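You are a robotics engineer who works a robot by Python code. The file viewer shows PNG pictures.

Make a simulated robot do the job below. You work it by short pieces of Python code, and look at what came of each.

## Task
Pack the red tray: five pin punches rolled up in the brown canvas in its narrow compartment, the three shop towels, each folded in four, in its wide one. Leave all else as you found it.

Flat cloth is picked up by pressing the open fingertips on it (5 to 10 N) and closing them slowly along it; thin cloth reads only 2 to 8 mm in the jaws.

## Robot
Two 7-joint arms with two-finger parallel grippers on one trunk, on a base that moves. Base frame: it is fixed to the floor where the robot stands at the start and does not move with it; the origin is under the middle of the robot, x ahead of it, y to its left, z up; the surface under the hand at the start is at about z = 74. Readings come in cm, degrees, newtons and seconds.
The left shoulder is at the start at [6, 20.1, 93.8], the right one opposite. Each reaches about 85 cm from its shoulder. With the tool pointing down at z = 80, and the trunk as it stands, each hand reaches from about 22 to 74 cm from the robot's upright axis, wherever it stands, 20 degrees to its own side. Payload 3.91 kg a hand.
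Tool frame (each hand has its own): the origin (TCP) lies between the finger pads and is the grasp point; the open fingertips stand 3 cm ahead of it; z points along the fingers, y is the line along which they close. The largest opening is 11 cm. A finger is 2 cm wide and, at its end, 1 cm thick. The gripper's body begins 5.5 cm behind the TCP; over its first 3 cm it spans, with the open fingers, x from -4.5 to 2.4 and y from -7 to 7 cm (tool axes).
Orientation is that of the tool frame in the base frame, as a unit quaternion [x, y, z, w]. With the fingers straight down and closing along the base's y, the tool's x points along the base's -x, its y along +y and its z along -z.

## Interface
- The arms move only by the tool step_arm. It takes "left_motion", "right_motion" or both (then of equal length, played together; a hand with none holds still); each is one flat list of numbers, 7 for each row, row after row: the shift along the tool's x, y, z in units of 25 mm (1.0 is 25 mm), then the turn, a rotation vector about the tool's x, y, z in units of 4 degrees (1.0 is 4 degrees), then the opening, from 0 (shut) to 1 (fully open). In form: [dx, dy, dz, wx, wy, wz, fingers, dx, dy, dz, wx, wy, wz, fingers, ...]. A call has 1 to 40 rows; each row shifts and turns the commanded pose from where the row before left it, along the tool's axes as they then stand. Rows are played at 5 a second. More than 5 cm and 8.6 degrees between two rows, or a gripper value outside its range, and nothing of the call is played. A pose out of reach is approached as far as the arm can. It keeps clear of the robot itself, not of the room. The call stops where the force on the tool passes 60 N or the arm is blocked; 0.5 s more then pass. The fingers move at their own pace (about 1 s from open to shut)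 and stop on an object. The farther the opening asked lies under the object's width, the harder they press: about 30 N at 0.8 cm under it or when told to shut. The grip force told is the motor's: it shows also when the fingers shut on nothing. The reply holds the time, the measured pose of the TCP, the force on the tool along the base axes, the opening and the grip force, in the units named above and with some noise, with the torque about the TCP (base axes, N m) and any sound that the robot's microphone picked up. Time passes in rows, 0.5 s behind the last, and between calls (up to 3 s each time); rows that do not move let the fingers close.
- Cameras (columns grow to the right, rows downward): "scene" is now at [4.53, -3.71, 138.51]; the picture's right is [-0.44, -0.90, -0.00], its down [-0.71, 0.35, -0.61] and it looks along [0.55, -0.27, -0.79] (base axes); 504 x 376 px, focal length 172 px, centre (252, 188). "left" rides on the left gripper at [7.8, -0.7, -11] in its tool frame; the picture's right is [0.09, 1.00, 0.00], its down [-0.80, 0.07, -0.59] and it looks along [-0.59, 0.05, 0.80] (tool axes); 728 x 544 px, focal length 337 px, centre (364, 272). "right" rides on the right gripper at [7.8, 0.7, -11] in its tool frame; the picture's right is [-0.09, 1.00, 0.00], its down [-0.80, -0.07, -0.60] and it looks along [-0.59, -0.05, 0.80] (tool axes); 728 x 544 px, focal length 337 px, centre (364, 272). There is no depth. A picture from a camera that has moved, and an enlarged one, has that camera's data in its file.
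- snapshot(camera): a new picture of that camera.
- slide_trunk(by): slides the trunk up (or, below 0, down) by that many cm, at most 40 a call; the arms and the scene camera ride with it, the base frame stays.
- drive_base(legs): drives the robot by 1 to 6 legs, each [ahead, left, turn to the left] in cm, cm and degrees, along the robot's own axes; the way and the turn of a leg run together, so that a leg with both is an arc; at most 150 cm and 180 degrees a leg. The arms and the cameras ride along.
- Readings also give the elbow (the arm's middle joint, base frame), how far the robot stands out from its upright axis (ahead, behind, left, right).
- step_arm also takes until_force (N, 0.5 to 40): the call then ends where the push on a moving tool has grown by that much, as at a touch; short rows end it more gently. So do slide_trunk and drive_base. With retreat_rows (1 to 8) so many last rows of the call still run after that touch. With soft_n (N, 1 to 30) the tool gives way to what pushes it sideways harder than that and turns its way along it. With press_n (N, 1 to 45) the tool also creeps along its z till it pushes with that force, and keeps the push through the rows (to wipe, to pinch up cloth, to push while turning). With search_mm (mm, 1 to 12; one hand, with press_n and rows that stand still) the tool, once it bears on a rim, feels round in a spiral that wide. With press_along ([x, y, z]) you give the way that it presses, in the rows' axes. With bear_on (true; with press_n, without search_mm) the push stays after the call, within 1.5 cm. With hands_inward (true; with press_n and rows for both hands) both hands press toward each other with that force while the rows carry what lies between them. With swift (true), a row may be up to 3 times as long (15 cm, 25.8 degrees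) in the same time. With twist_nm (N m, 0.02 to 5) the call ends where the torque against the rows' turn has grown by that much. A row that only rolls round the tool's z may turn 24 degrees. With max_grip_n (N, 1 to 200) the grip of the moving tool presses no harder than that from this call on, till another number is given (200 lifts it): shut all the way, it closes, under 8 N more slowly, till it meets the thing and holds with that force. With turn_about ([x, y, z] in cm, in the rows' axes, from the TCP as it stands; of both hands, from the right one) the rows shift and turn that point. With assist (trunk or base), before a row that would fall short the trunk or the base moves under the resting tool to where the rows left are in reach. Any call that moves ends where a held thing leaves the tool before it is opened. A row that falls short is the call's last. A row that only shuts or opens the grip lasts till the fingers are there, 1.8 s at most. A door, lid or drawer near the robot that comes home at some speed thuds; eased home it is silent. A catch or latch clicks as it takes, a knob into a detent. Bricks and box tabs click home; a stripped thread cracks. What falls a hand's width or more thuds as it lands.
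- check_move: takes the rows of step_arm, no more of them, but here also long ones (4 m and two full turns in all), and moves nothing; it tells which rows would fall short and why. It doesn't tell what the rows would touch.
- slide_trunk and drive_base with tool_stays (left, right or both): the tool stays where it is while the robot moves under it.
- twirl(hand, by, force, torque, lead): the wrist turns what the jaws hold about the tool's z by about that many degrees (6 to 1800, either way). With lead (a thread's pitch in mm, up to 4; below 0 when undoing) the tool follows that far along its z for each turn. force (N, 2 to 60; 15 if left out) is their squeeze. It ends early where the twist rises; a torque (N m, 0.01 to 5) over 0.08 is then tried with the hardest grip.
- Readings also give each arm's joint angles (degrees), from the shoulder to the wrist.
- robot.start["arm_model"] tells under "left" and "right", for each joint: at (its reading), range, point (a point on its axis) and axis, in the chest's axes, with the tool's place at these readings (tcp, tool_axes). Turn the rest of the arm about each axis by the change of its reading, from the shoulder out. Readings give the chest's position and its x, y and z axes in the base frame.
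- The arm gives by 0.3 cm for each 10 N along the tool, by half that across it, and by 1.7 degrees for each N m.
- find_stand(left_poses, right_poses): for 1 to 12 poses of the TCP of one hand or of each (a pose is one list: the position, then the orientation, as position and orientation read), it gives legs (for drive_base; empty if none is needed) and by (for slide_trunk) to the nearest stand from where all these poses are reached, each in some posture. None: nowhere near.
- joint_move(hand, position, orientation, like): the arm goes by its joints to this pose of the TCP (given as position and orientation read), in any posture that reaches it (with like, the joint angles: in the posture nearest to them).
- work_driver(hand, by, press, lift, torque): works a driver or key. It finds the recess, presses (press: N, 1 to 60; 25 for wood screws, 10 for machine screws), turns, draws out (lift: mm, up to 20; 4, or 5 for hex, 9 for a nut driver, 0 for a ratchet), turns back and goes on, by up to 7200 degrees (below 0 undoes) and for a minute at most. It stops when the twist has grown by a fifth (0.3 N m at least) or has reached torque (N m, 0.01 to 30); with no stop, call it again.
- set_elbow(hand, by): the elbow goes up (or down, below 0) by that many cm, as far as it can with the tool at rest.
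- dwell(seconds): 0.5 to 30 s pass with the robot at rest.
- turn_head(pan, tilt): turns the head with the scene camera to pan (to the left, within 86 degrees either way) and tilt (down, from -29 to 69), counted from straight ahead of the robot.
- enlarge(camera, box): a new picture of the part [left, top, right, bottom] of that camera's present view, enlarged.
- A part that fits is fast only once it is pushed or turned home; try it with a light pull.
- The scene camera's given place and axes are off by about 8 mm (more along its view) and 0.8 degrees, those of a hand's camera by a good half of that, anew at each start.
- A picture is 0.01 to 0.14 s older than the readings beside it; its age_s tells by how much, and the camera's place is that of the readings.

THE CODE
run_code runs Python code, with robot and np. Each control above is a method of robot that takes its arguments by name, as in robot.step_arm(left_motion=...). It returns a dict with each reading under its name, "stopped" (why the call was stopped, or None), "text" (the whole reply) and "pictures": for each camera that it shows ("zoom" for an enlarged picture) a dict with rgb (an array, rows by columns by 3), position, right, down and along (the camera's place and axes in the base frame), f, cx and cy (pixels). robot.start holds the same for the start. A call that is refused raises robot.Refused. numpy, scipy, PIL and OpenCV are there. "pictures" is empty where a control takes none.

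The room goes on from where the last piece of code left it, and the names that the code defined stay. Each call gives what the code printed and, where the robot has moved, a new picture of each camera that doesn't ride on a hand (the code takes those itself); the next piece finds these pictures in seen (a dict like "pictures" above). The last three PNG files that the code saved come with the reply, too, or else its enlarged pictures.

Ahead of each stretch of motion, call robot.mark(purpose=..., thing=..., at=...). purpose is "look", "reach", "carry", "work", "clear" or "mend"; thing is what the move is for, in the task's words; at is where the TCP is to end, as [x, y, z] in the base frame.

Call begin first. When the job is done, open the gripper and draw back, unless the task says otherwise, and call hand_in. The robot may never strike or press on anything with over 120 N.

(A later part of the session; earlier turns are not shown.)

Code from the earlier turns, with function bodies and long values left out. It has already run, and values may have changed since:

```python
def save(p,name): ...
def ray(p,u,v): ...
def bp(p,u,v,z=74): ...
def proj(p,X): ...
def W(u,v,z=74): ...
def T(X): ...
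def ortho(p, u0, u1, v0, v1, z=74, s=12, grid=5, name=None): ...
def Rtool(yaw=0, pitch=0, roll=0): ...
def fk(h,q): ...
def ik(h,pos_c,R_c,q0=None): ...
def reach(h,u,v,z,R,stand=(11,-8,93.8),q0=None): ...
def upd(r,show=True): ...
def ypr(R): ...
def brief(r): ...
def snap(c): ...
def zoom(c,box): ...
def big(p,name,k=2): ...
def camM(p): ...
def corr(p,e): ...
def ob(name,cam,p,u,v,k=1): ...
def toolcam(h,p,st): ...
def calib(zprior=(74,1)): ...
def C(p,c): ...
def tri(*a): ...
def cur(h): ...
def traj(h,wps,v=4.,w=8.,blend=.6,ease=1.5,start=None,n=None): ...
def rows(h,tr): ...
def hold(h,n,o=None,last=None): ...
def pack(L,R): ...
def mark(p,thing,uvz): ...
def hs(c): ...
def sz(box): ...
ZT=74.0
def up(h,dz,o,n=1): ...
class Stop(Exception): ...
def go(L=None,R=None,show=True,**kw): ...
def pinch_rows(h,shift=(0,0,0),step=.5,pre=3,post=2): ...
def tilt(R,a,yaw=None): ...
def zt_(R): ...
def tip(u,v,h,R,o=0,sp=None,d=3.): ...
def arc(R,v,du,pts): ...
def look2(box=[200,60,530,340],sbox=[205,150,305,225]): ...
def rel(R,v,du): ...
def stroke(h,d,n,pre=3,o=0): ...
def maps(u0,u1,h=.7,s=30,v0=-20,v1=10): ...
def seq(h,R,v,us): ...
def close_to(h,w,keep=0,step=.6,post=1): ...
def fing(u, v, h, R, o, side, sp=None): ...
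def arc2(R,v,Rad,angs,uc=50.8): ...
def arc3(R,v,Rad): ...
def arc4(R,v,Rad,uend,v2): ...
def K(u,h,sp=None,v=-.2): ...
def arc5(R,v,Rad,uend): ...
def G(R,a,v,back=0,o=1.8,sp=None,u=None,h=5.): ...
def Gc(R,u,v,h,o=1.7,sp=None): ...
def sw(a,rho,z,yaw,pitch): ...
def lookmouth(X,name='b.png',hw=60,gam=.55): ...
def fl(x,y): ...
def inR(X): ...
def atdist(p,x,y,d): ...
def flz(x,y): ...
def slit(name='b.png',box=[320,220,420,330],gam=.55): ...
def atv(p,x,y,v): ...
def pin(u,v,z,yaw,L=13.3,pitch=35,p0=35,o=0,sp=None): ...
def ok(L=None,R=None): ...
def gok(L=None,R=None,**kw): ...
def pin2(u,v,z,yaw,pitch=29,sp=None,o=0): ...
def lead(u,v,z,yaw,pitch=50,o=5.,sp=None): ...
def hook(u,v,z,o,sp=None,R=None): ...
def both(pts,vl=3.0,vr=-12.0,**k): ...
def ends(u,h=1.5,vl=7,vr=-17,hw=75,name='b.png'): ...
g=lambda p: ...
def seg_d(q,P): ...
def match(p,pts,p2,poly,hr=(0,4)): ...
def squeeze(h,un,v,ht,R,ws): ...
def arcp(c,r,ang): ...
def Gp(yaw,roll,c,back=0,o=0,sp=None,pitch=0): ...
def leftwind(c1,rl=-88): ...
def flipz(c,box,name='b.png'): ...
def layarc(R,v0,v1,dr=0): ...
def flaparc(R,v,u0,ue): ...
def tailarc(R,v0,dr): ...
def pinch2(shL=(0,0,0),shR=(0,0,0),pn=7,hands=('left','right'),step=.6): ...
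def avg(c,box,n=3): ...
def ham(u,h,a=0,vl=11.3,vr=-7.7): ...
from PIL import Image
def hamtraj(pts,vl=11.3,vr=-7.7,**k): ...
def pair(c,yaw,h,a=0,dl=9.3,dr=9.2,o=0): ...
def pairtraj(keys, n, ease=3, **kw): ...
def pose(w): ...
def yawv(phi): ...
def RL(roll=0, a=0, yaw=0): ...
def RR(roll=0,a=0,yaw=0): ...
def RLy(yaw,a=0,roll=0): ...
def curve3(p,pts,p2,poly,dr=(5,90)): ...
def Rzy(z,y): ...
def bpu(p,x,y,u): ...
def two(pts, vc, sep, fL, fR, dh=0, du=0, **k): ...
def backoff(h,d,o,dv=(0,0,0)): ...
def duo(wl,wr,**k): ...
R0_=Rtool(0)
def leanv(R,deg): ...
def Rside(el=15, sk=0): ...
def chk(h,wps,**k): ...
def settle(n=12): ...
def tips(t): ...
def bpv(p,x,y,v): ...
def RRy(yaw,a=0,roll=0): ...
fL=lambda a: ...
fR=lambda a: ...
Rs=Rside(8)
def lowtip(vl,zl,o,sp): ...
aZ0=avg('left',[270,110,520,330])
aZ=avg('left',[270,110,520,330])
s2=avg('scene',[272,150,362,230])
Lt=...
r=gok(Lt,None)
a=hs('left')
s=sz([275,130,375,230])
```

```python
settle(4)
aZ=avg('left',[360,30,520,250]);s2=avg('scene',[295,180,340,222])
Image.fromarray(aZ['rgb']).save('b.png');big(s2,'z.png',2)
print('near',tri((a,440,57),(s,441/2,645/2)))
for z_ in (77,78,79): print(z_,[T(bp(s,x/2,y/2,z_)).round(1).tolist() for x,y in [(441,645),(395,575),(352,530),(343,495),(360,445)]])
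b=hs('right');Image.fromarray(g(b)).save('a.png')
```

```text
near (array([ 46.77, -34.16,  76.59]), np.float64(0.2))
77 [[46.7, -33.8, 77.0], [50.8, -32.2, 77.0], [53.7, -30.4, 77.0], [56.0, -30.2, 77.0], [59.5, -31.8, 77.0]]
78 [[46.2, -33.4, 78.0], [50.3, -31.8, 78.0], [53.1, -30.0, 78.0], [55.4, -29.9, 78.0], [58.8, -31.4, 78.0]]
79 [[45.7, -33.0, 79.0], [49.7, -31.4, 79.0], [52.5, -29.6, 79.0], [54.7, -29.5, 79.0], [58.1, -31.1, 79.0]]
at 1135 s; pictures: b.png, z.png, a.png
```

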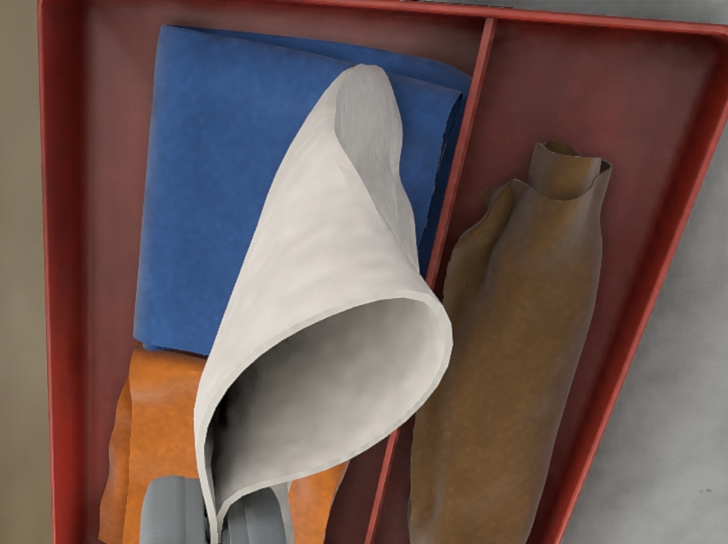

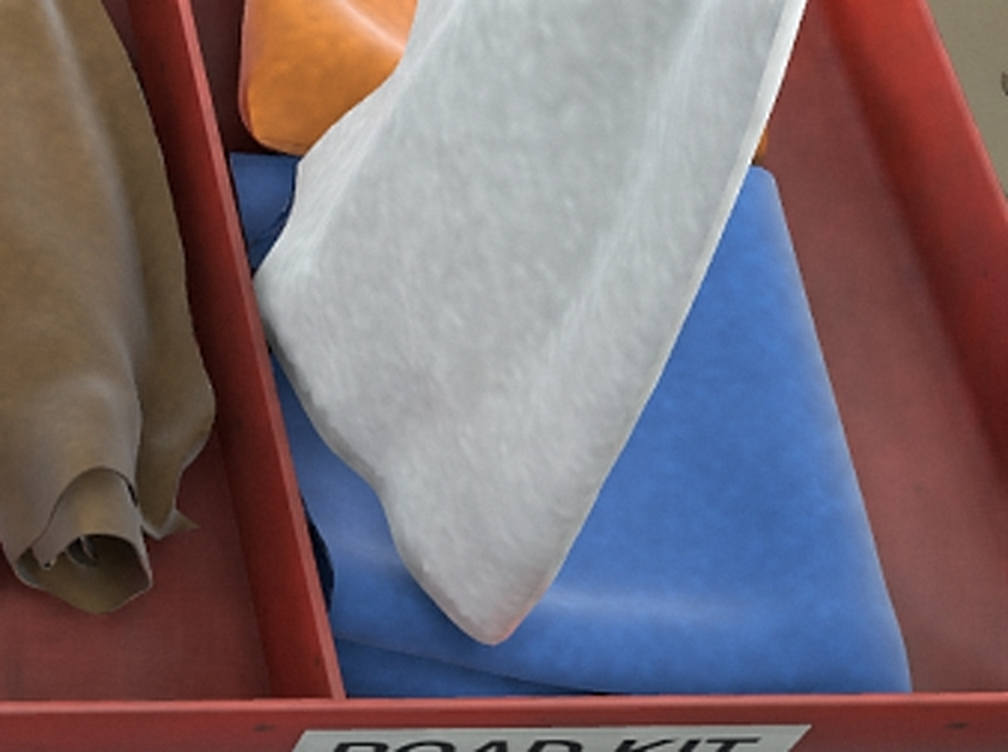

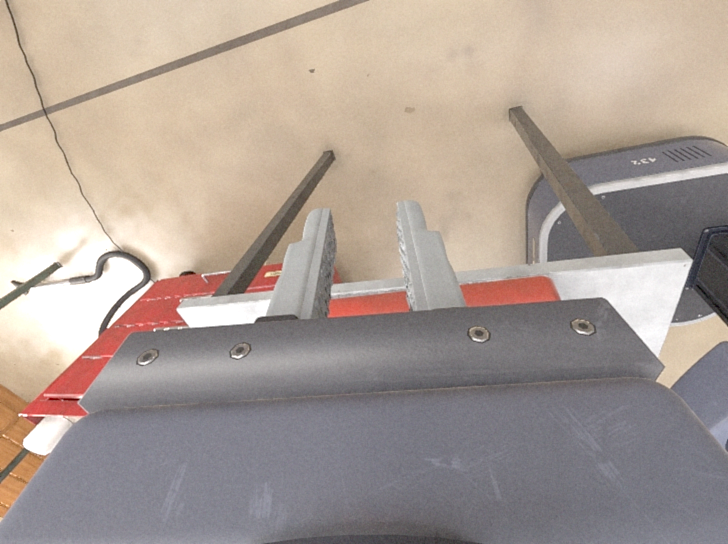

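```python
mark('work','white shop towel',(53.2,-45.3,91.5))
for ln in (-15,-20,-24,-28):
    Lt=traj('left',[tip(53.2,-33.0,28.5,leanv(R0_,-19),0,1.2),tip(53.2,-35.5,26.0,leanv(R0_,-17),0,1.6),tip(53.2,-40.2,21.1,leanv(R0_,(ln-17)/2),0),tip(53.2,-46.5,14.5,leanv(R0_,ln),0)],v=1.9,blend=.6,ease=1.5)
    if ok(Lt,None): break
print(ln)
r=gok(Lt,None)
a=hs('left');Image.fromarray(a['rgb']).save('b.png');s=sz([275,150,385,232]);big(s,'z.png',2)
ortho(a,42,64,-50,-26,z=75.8,s=30,grid=1,name='a.png');
```

```text
14 left hand would fall short: row 12, 13 (row 12: joint 4 at its end (1 is at the shoulder); short by 0.7 cm and 0.0 degrees; the last pose is in reach with the trunk moved by 5.0 cm; with assist the robot looks for a place from which the rows are in reach)
-20
t=1137.8 stop=None
 left: uvz=[ 53.23 -45.53  91.4 ] z=[-0.   -0.34 -0.94] y=[-0.    0.94 -0.34] F=[1.5 1.  0.5] w=0.28 g=29.6 q=[-52, 86, 31, 14, -32, 82, 60]
 right: uvz=[ 56.62 -66.07  93.49] z=[ 0.17 -0.02 -0.98] y=[-0.97  0.17 -0.17] F=[-0.1  0.8 -1.4] w=2.88 g=0.1 q=[42, 26, 7, 62, -14, 72, -116] 
  ["left joints allow a turn about the tool's z of: [230.0, -110.0]"] chest z 93.78
at 1138 s; pictures: scene, b.png, z.png, a.png
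```

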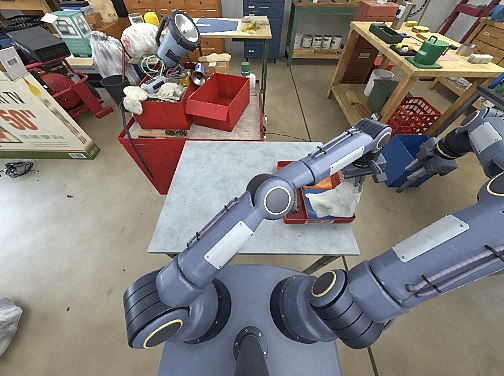

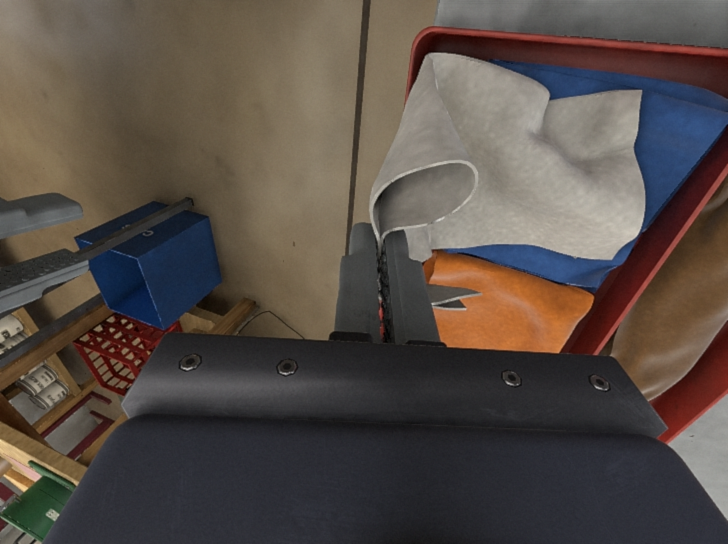

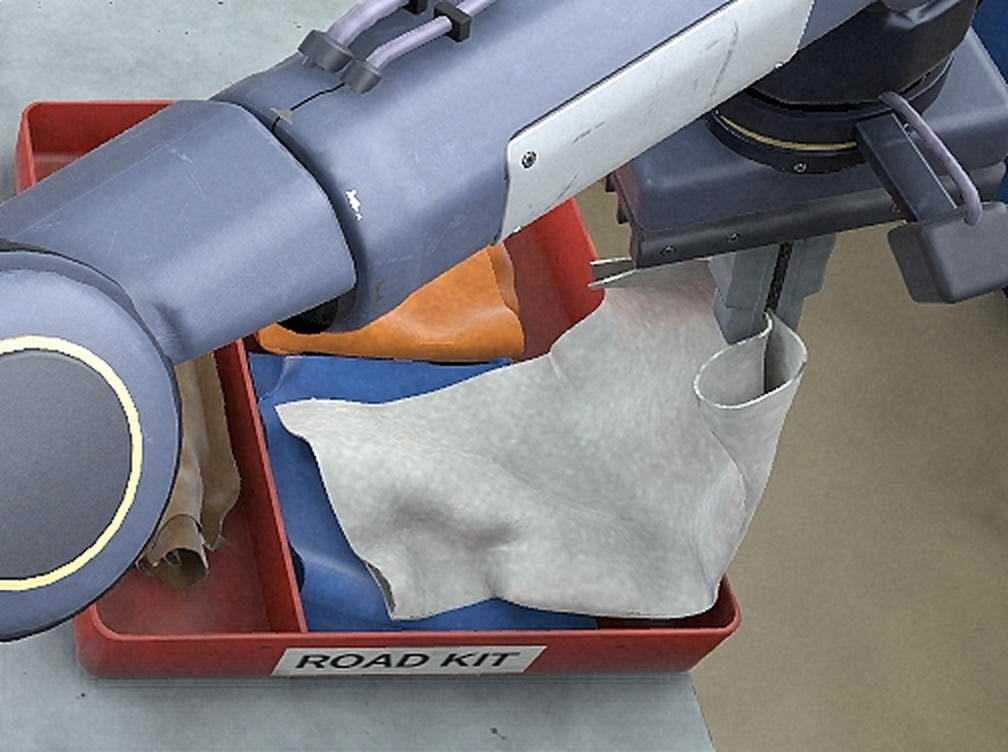

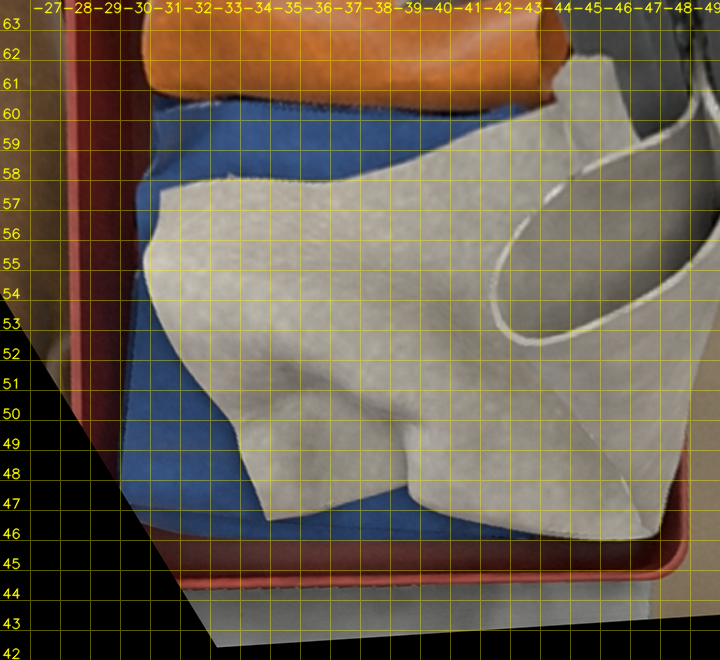

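```python
mark('mend','white shop towel',(53.4,-26,108))
Rl=leanv(R0_,-18)
Lt=traj('left',[tip(53.3,-40,23,Rl,0),tip(53.4,-33,32.3,Rl,0),tip(53.4,-26.5,32.5,Rl,0,1.6)],v=2.6,blend=.8,ease=2)
r=gok(Lt,None,show=False)
settle(4)
a=hs('left');s=sz([265,130,365,230])
Image.fromarray(a['rgb']).save('b.png');big(s,'z.png',2)
```

```text
at 1143 s; pictures: scene, b.png, z.png
```

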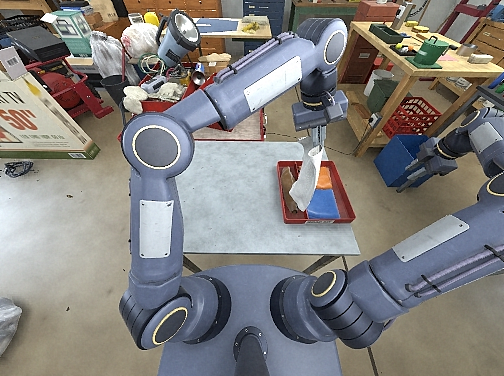

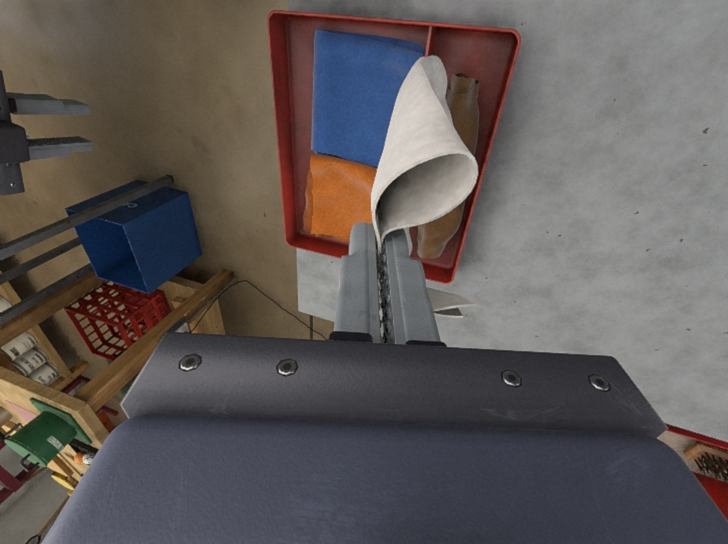

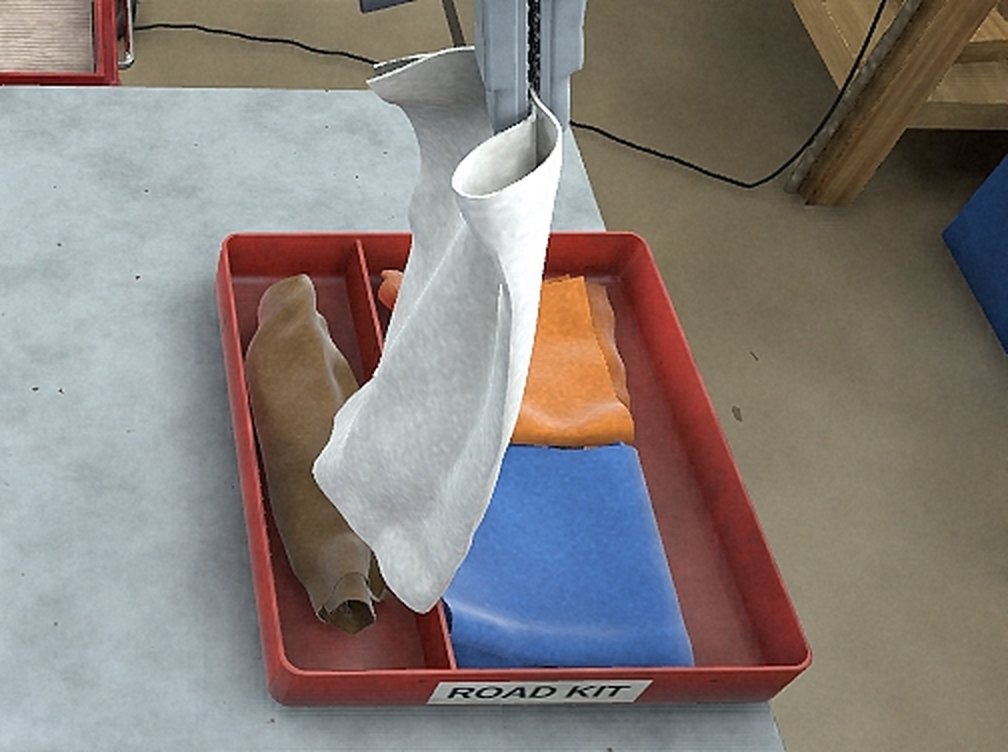

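```python
mark('work','white shop towel',(53.4,-40,99))
Lt=traj('left',[tip(53.4,-26.6,30.2,Rl,0,1.2),tip(53.4,-29.5,27.6,Rl,0,1.5),tip(53.4,-35,24.8,Rl,0,1.5),tip(53.4,-40.5,22.6,leanv(R0_,-20),0,1.2)],v=1.5,blend=.6,ease=1.5)
r=gok(Lt,None,show=False)
settle(2)
a=hs('left');s=sz([275,145,380,230])
Image.fromarray(a['rgb']).save('b.png');big(s,'z.png',2)
ortho(a,42,64,-50,-24,z=77,s=30,grid=1,name='a.png');
```

```text
at 1147 s; pictures: scene, b.png, z.png, a.png
```

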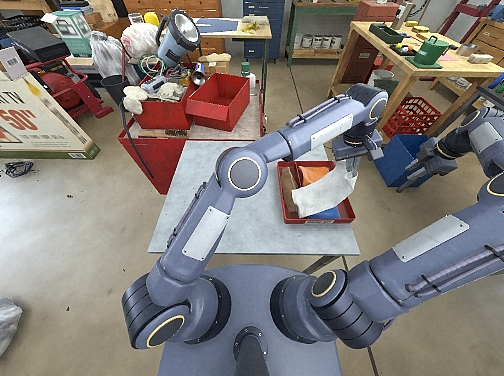

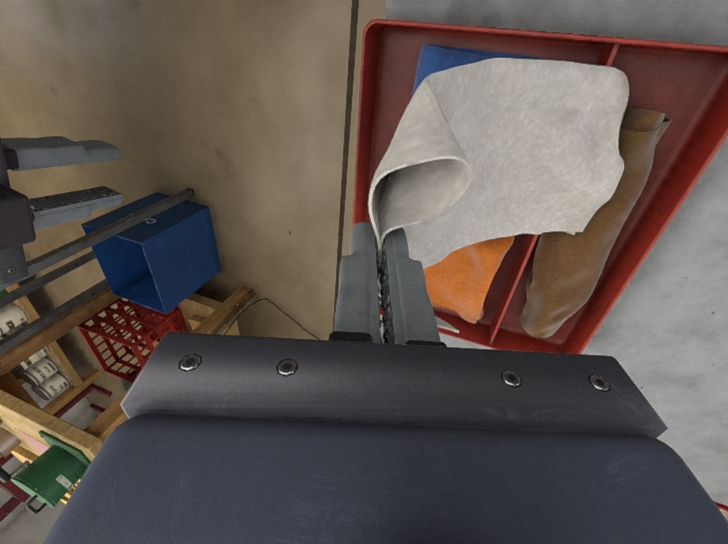

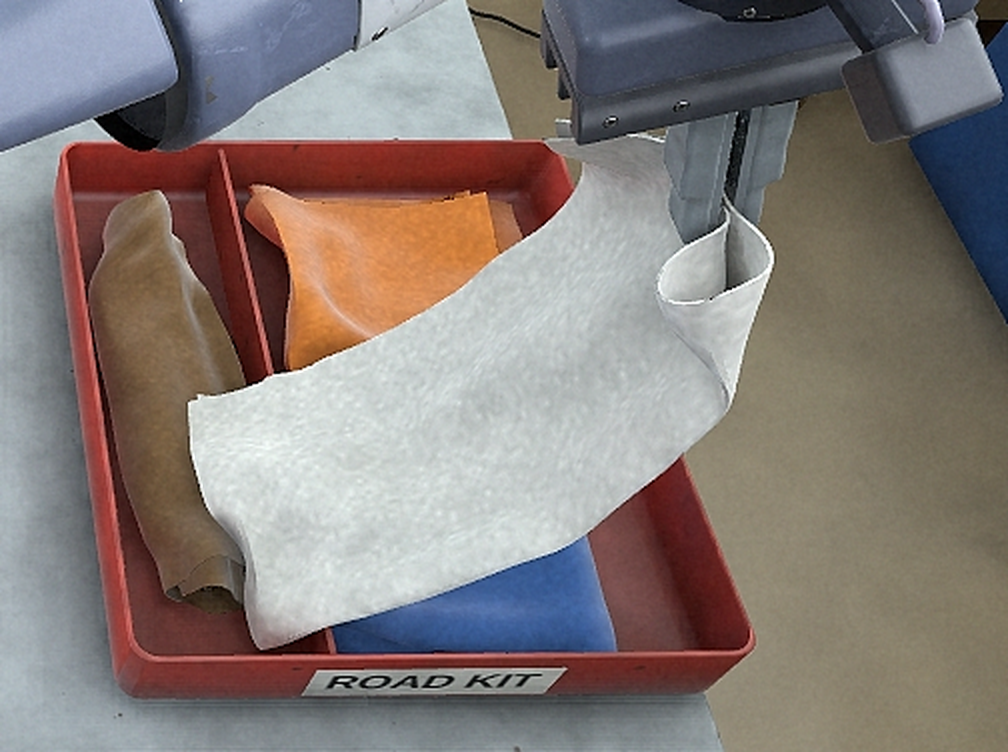

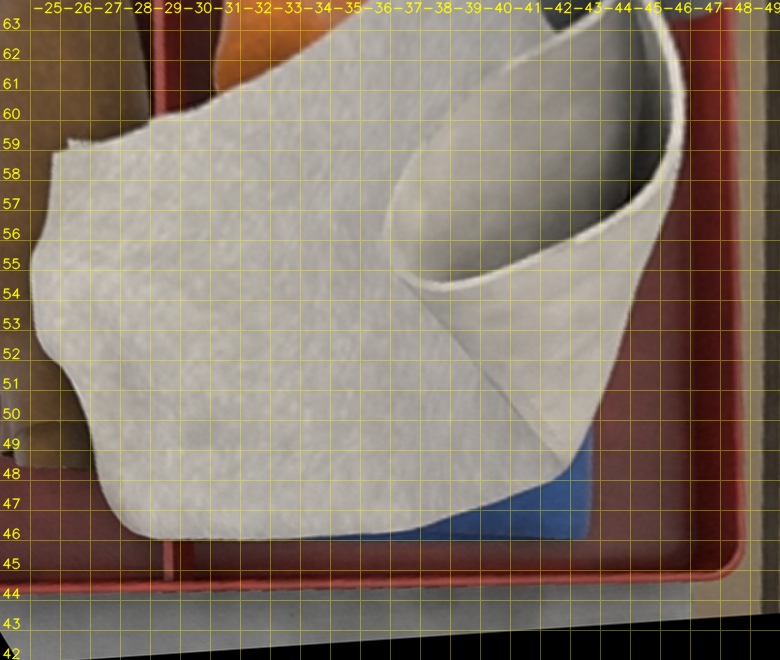

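```python
for ln in (-20,-24,-28):
    Lt=traj('left',[tip(53.6,-43.3,21.2,leanv(R0_,(ln-20)/2),0),tip(53.6,-45.6,19.7,leanv(R0_,ln),0)],v=1.0,blend=.6,ease=1.5)
    if ok(Lt,None): break
print(ln)
r=gok(Lt,None,show=False)
settle(2)
a=hs('left');s=sz([275,145,380,230])
Image.fromarray(a['rgb']).save('b.png');big(s,'z.png',2)
ortho(a,42,64,-50,-24,z=77,s=30,grid=1,name='a.png');
```

```text
8 left hand would fall short: row 7 (row 7: joint 4 at its end (1 is at the shoulder); short by 0.9 cm and 0.0 degrees; the last pose is in reach with the trunk moved by 5.0 cm; with assist the robot looks for a place from which the rows are in reach)
-24
at 1149 s; pictures: scene, b.png, z.png, a.png
```

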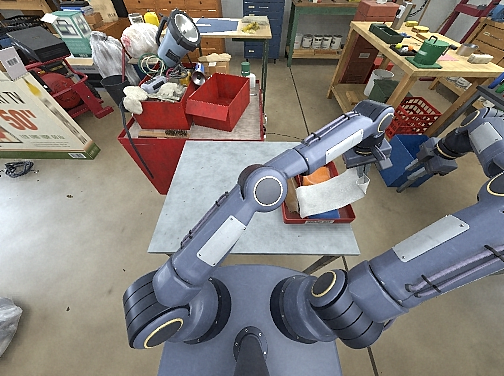

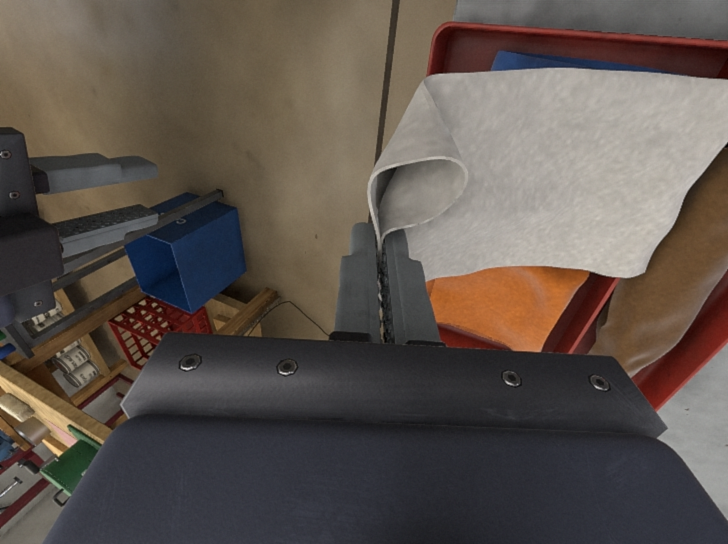

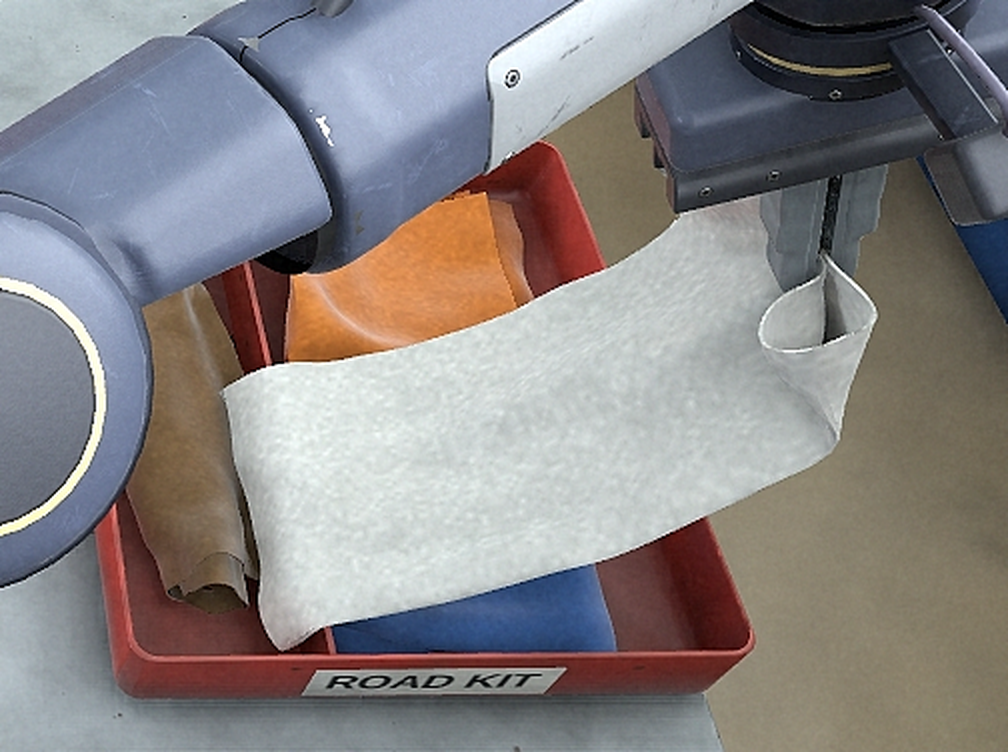

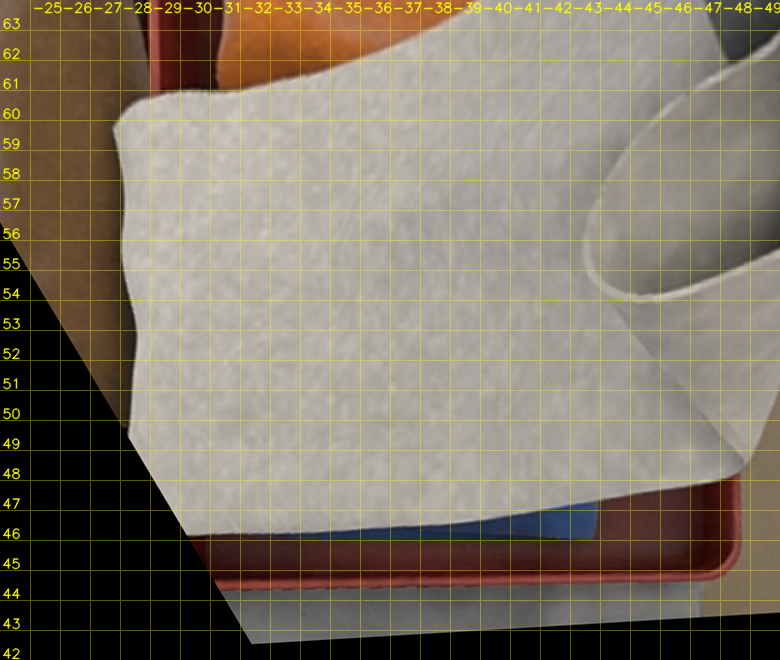

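```python
for ln in (-33,-36,-40):
    Lt=traj('left',[tip(53.5,-49.3,16,leanv(R0_,(ln-24)/2-1),0),tip(53.4,-52.2,13.3,leanv(R0_,ln),0,.8)],v=1.2,blend=.6,ease=1.5)
    if ok(Lt,None): break
print(ln)
mark('work','white shop towel',Lt[-1][0])
r=gok(Lt,None,show=False)
settle(2)
a=hs('left');s=sz([275,145,380,230]);b=hs('right')
Image.fromarray(a['rgb']).save('b.png');big(s,'z.png',2)
```

```text
-33
at 1152 s; pictures: scene, b.png, z.png
```

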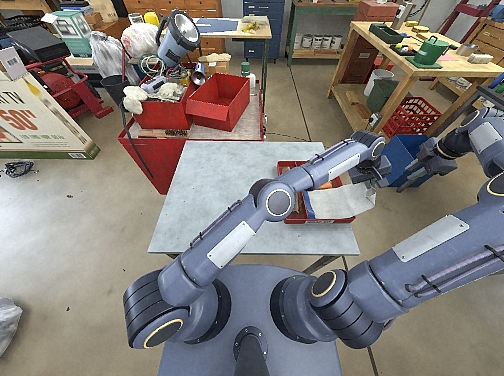

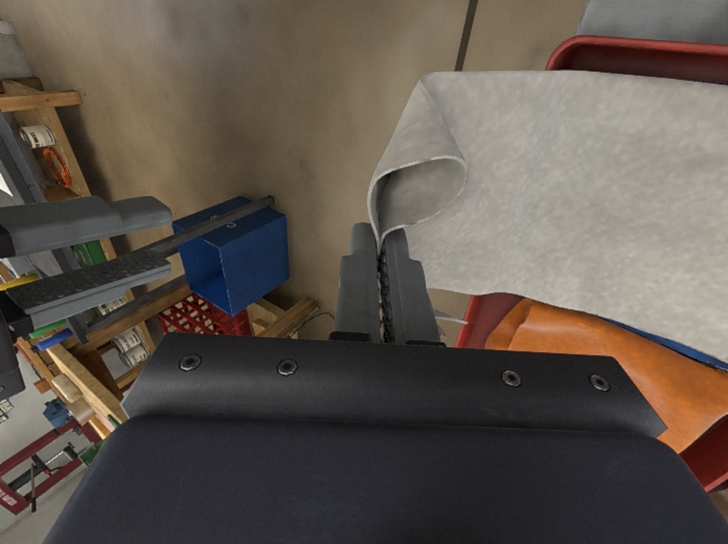

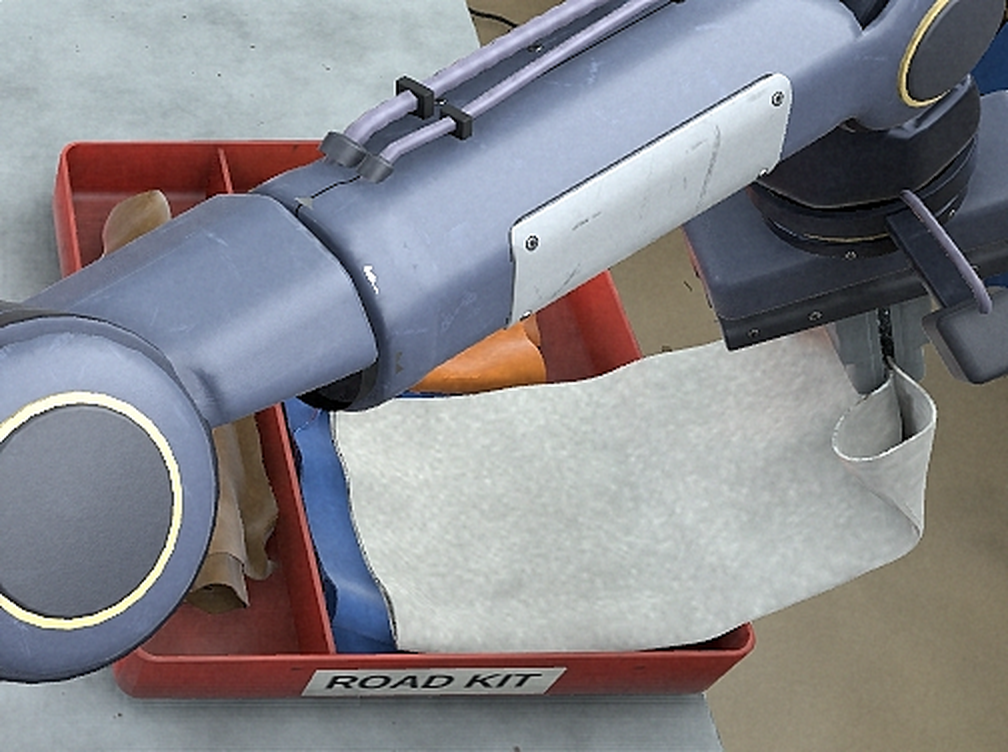

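```python
for z_ in (75.5,76,76.5): print(z_,[T(bp(s,x/2,y/2,z_)).round(1).tolist() for x,y in [(332,412),(352,520),(385,590),(398,648),(560,650)]])
print('divider',[T(bp(s,x/2,y/2,78)).round(1).tolist() for x,y in [(277,410),(332,650)]],'right rim',[T(bp(s,x/2,y/2,78)).round(1).tolist() for x,y in [(610,272),(752,630)]])
print('near edge',[T(bp(a,x,y,z_)).round(1).tolist() for x,y,z_ in [(727,84,76),(650,78,76.3)]],'far edge',[T(bp(a,x,y,76)).round(1).tolist() for x,y in [(727,348),(610,318)]])
```

```text
75.5 [[59.2, -33.2, 75.5], [53.0, -33.0, 75.5], [49.2, -33.8, 75.5], [46.3, -33.8, 75.5], [46.2, -41.2, 75.5]]
76 [[58.9, -33.0, 76.0], [52.7, -32.8, 76.0], [49.0, -33.6, 76.0], [46.1, -33.6, 76.0], [46.0, -40.9, 76.0]]
76.5 [[58.5, -32.8, 76.5], [52.4, -32.6, 76.5], [48.7, -33.4, 76.5], [45.8, -33.4, 76.5], [45.8, -40.6, 76.5]]
divider [[57.6, -29.6, 78.0], [45.0, -29.9, 78.0]] right rim [[66.4, -48.3, 78.0], [46.1, -48.6, 78.0]]
near edge [[45.9, -40.9, 76.0], [46.1, -43.9, 76.3]] far edge [[58.9, -33.5, 76.0], [59.9, -39.3, 76.0]]
at 1152 s; pictures: none, as the robot has not moved
```

```python
for ln in (10,5,0,-5,-10):
    Lt=traj('left',[tip(53.2,-46.3,15.0,leanv(R0_,-23),0),tip(53,-42.5,13.7,leanv(R0_,-13),0),tip(52.9,-39.5,11.2,leanv(R0_,ln-8),0),tip(52.8,-37.4,8.1,leanv(R0_,ln),0)],v=1.5,blend=.8,ease=1.5)
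    if ok(Lt,None): break
print(ln)
mark('work','white shop towel',Lt[-1][0])
r=gok(Lt,None)
a=hs('left');Image.fromarray(a['rgb']).save('b.png');s=sz([285,160,375,232]);big(s,'z.png',2)
```

```text
13 left hand would fall short: row 12 (row 12: joint 4 at its end (1 is at the shoulder); short by 1.2 cm and 3.0 degrees; the last pose is in reach with the trunk moved by 5.0 cm; with assist the robot looks for a place from which the rows are in reach)
5
t=1154.6 stop=None
 left: uvz=[ 52.77 -37.6   85.  ] z=[ 0.    0.09 -1.  ] y=[-0.    1.    0.09] F=[1.6 1.  0.3] w=0.28 g=29.8 q=[-51, 86, 24, 23, -38, 95, 62]
 right: uvz=[ 56.62 -66.07  93.49] z=[ 0.17 -0.02 -0.98] y=[-0.97  0.17 -0.17] F=[-0.2  1.  -1.3] w=2.88 g=0.1 q=[42, 26, 7, 62, -14, 72, -116] 
  ["left joints allow a turn about the tool's z of: [230.0, -110.0]"] chest z 93.77
at 1155 s; pictures: scene, b.png, z.png
```

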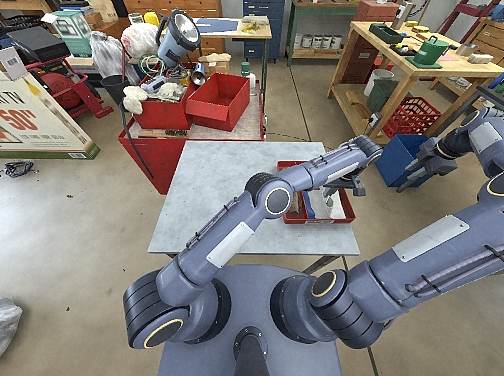

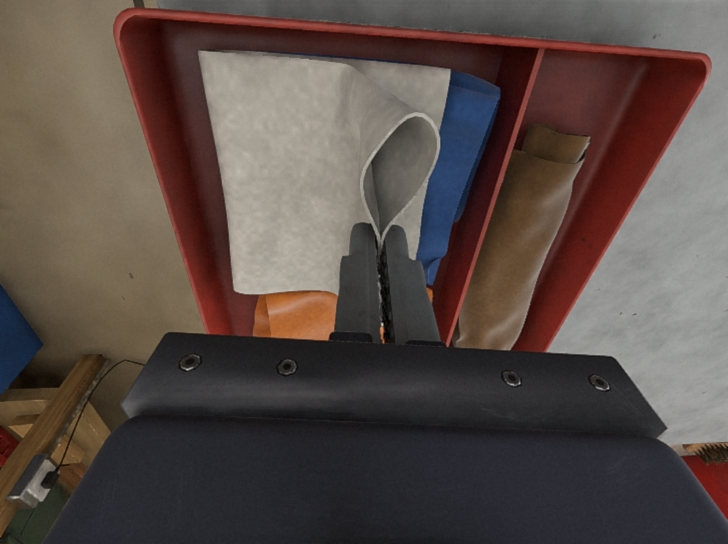

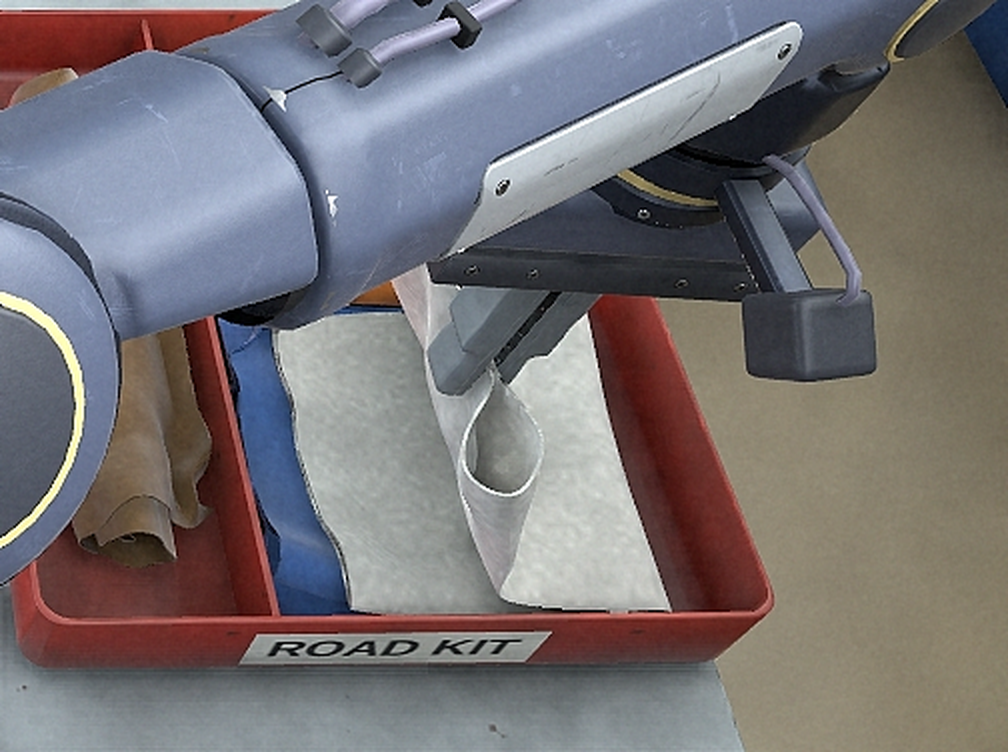

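```python
for z_ in (75.6,76.2,76.8): print(z_,'fold',[T(bp(a,x,y,z_)).round(1).tolist() for x,y in [(200,52),(222,170),(233,292)]],'hem',[T(bp(a,x,y,z_)).round(1).tolist() for x,y in [(450,70),(421,220)]])
print(tri((a,200,52),(s,668/2,610/2)),tri((a,450,70),(s,350/2,610/2)),tri((a,350,64),(s,500/2,597/2)))
print('wall foot',T(bp(a,185,120,74.4)).round(1),'rim',T(bp(a,146,120,78)).round(1))
```

```text
75.6 fold [[46.3, -45.9, 75.6], [52.2, -45.8, 75.6], [61.7, -46.5, 75.6]] hem [[46.1, -33.2, 75.6], [55.0, -33.1, 75.6]]
76.2 fold [[46.2, -45.8, 76.2], [51.9, -45.7, 76.2], [61.2, -46.3, 76.2]] hem [[46.0, -33.4, 76.2], [54.7, -33.3, 76.2]]
76.8 fold [[46.2, -45.6, 76.8], [51.7, -45.5, 76.8], [60.6, -46.1, 76.8]] hem [[46.0, -33.6, 76.8], [54.4, -33.5, 76.8]]
(array([ 46.29, -45.95,  75.52]), np.float64(0.01)) (array([ 45.99, -33.42,  76.09]), np.float64(0.05)) (array([ 46.02, -38.71,  77.23]), np.float64(0.06))
wall foot [ 49.8 -47.8  74.4] rim [ 49.  -48.2  78. ]
at 1155 s; pictures: none, as the robot has not moved
```

```python
Lt=traj('left',[tip(52.8,-36.0,5.3,leanv(R0_,-12),0),tip(52.8,-35.2,3.5,leanv(R0_,-32),0)],v=1,w=6)
mark('work','white shop towel',Lt[-1][0])
r=gok(Lt,None,until_force=4,show=True)
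a=hs('left');Image.fromarray(a['rgb']).save('b.png');s=sz([285,160,375,232]);big(s,'z.png',2)
```

```text
t=1158.0 stop=None
 left: uvz=[ 52.75 -33.57  80.1 ] z=[-0.   -0.53 -0.85] y=[-0.    0.85 -0.53] F=[ 1.2  0.7 -0.2] w=0.28 g=30.3 q=[-24, 67, 33, 79, -38, 35, 66]
 right: uvz=[ 56.61 -66.08  93.48] z=[ 0.17 -0.02 -0.98] y=[-0.97  0.17 -0.17] F=[-0.1  0.9 -1.2] w=2.88 g=0.2 q=[43, 26, 7, 62, -14, 72, -116] 
  ["left joints allow a turn about the tool's z of: [250.0, -170.0]"] chest z 93.8
at 1158 s; pictures: scene, b.png, z.png
```

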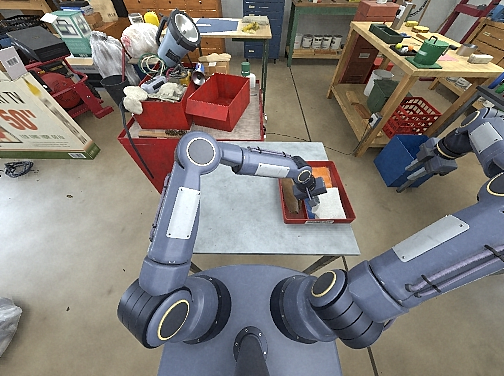

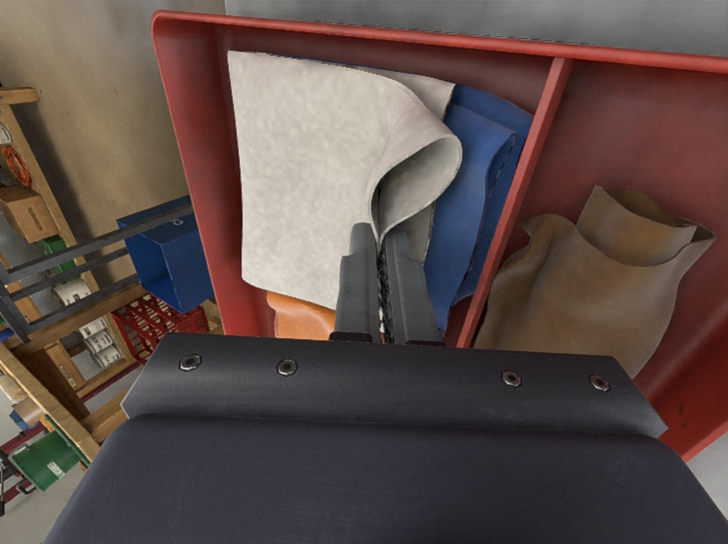

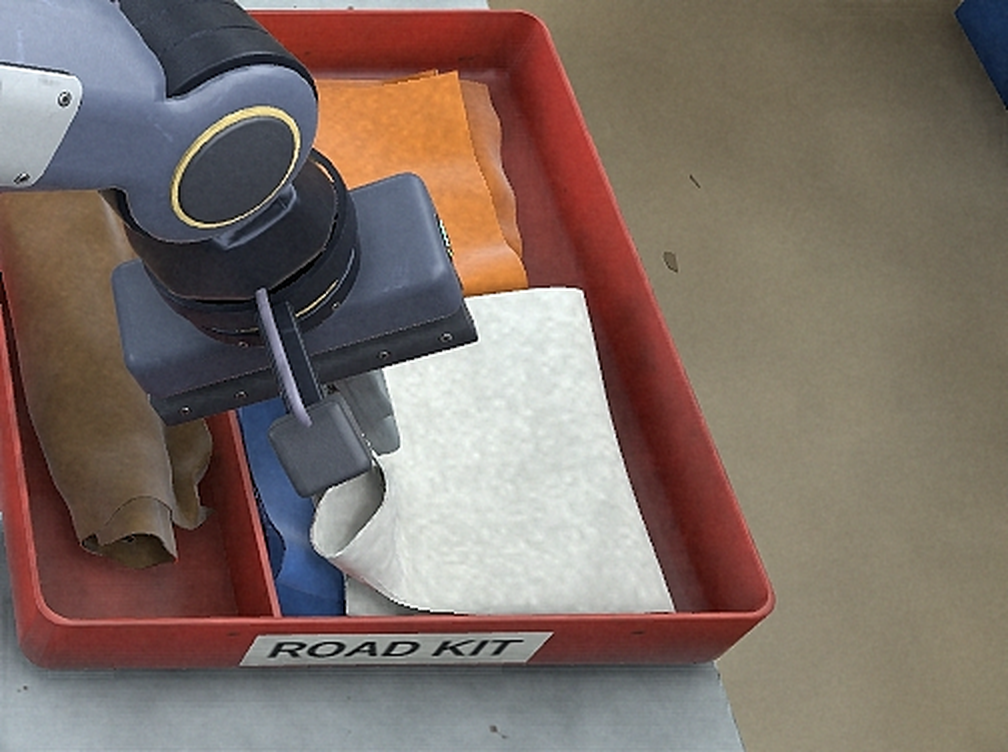

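```python
mark('clear','white shop towel',(53,-20,92))
r=go([backoff('left',0,1.8)],None,show=False)
r=gok(traj('left',[backoff('left',3.3,2.1,(0,.7,0)),tip(53,-27,10,leanv(R0_,-26),2.6),tip(53,-22,15,leanv(R0_,-22),3.5)],v=2.8),None)
settle(4)
a=hs('left');Image.fromarray(a['rgb']).save('b.png');s=sz([270,145,370,228]);big(s,'z.png',2)
```

```text
t=1161.0 stop=None
 left: uvz=[ 52.95 -20.87  91.71] z=[-0.   -0.38 -0.93] y=[-0.    0.93 -0.38] F=[1.6 0.4 0.2] w=3.36 g=0.1 q=[-15, 46, 39, 87, -31, 57, 61]
 right: uvz=[ 56.62 -66.08  93.48] z=[ 0.17 -0.02 -0.98] y=[-0.97  0.17 -0.17] F=[ 0.1  0.9 -1.3] w=2.88 g=0.1 q=[42, 26, 7, 62, -14, 72, -116] 
  ["left joints allow a turn about the tool's z of: [250.0, -170.0]"] chest z 93.69
at 1161 s; pictures: scene, b.png, z.png
```

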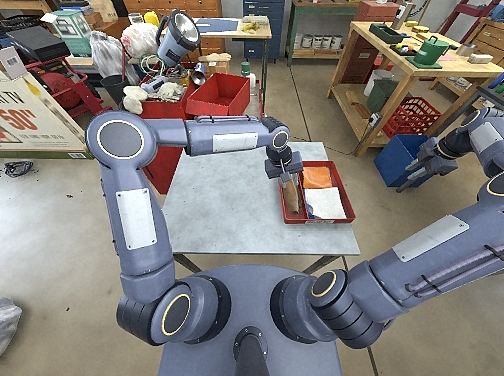

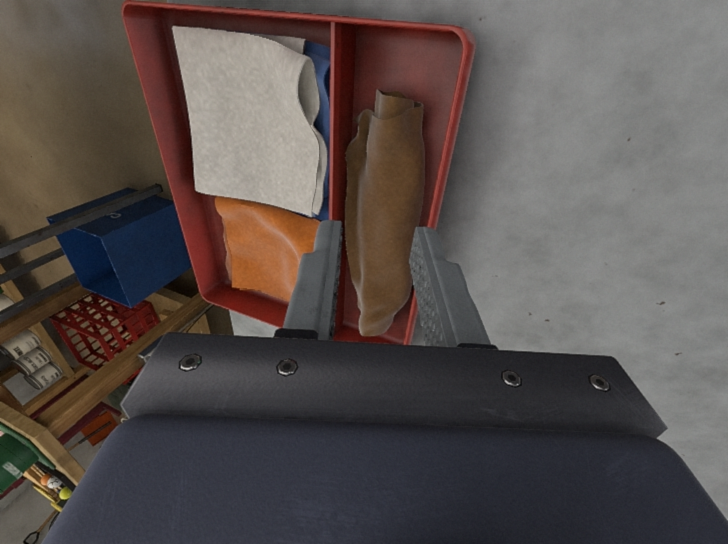

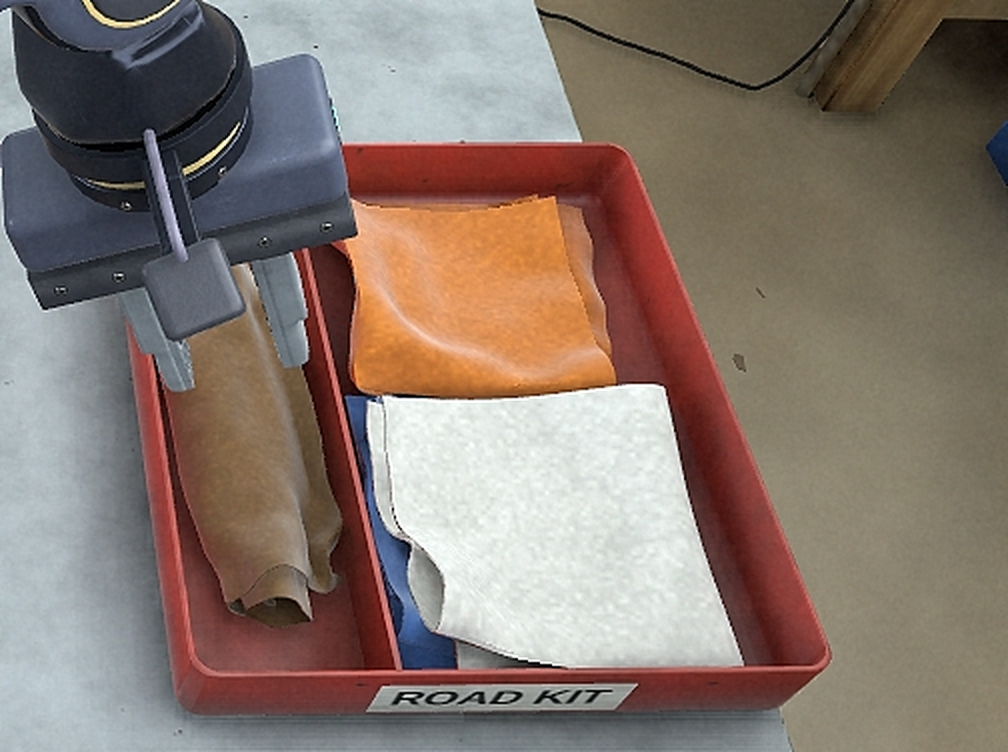

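```python
aZ=avg('left',[160,10,440,230]);s2=avg('scene',[296,182,350,224])
Image.fromarray(g(aZ)).save('b.png');big(s2,'z.png',2)
loop=np.array([(412,538),(428,555),(441,575),(445,600),(440,632),(425,625),(410,590),(408,560),(412,538)])/2
curve3(a,[(303,108),(299,85),(301,65),(308,56),(316,70),(319,95)],s,loop)
print(tri((a,312,122),(s,412/2,538/2)),tri((a,312,214),(s,382/2,398/2)),tri((a,196,191),(s,665/2,385/2)),tri((a,174,27),(s,743/2,665/2)))
```

```text
(303, 108) [ 50.54 -33.22  76.23] 0.0
(299, 85) [ 47.82 -29.51  83.02] 0.0
(301, 65) [ 47.33 -32.21  78.14] 0.0
(308, 56) [ 46.47 -29.94  81.15] 0.0
(316, 70) [ 47.71 -32.    76.31] 0.7
(319, 95) [ 49.41 -31.85  76.08] 0.0
(array([ 51.06, -31.5 ,  78.11]), np.float64(0.13)) (array([ 59.5 , -32.06,  77.  ]), np.float64(0.05)) (array([ 60.59, -46.21,  76.81]), np.float64(0.01)) (array([ 46.23, -46.08,  75.54]), np.float64(0.05))
at 1161 s; pictures: b.png, z.png
```

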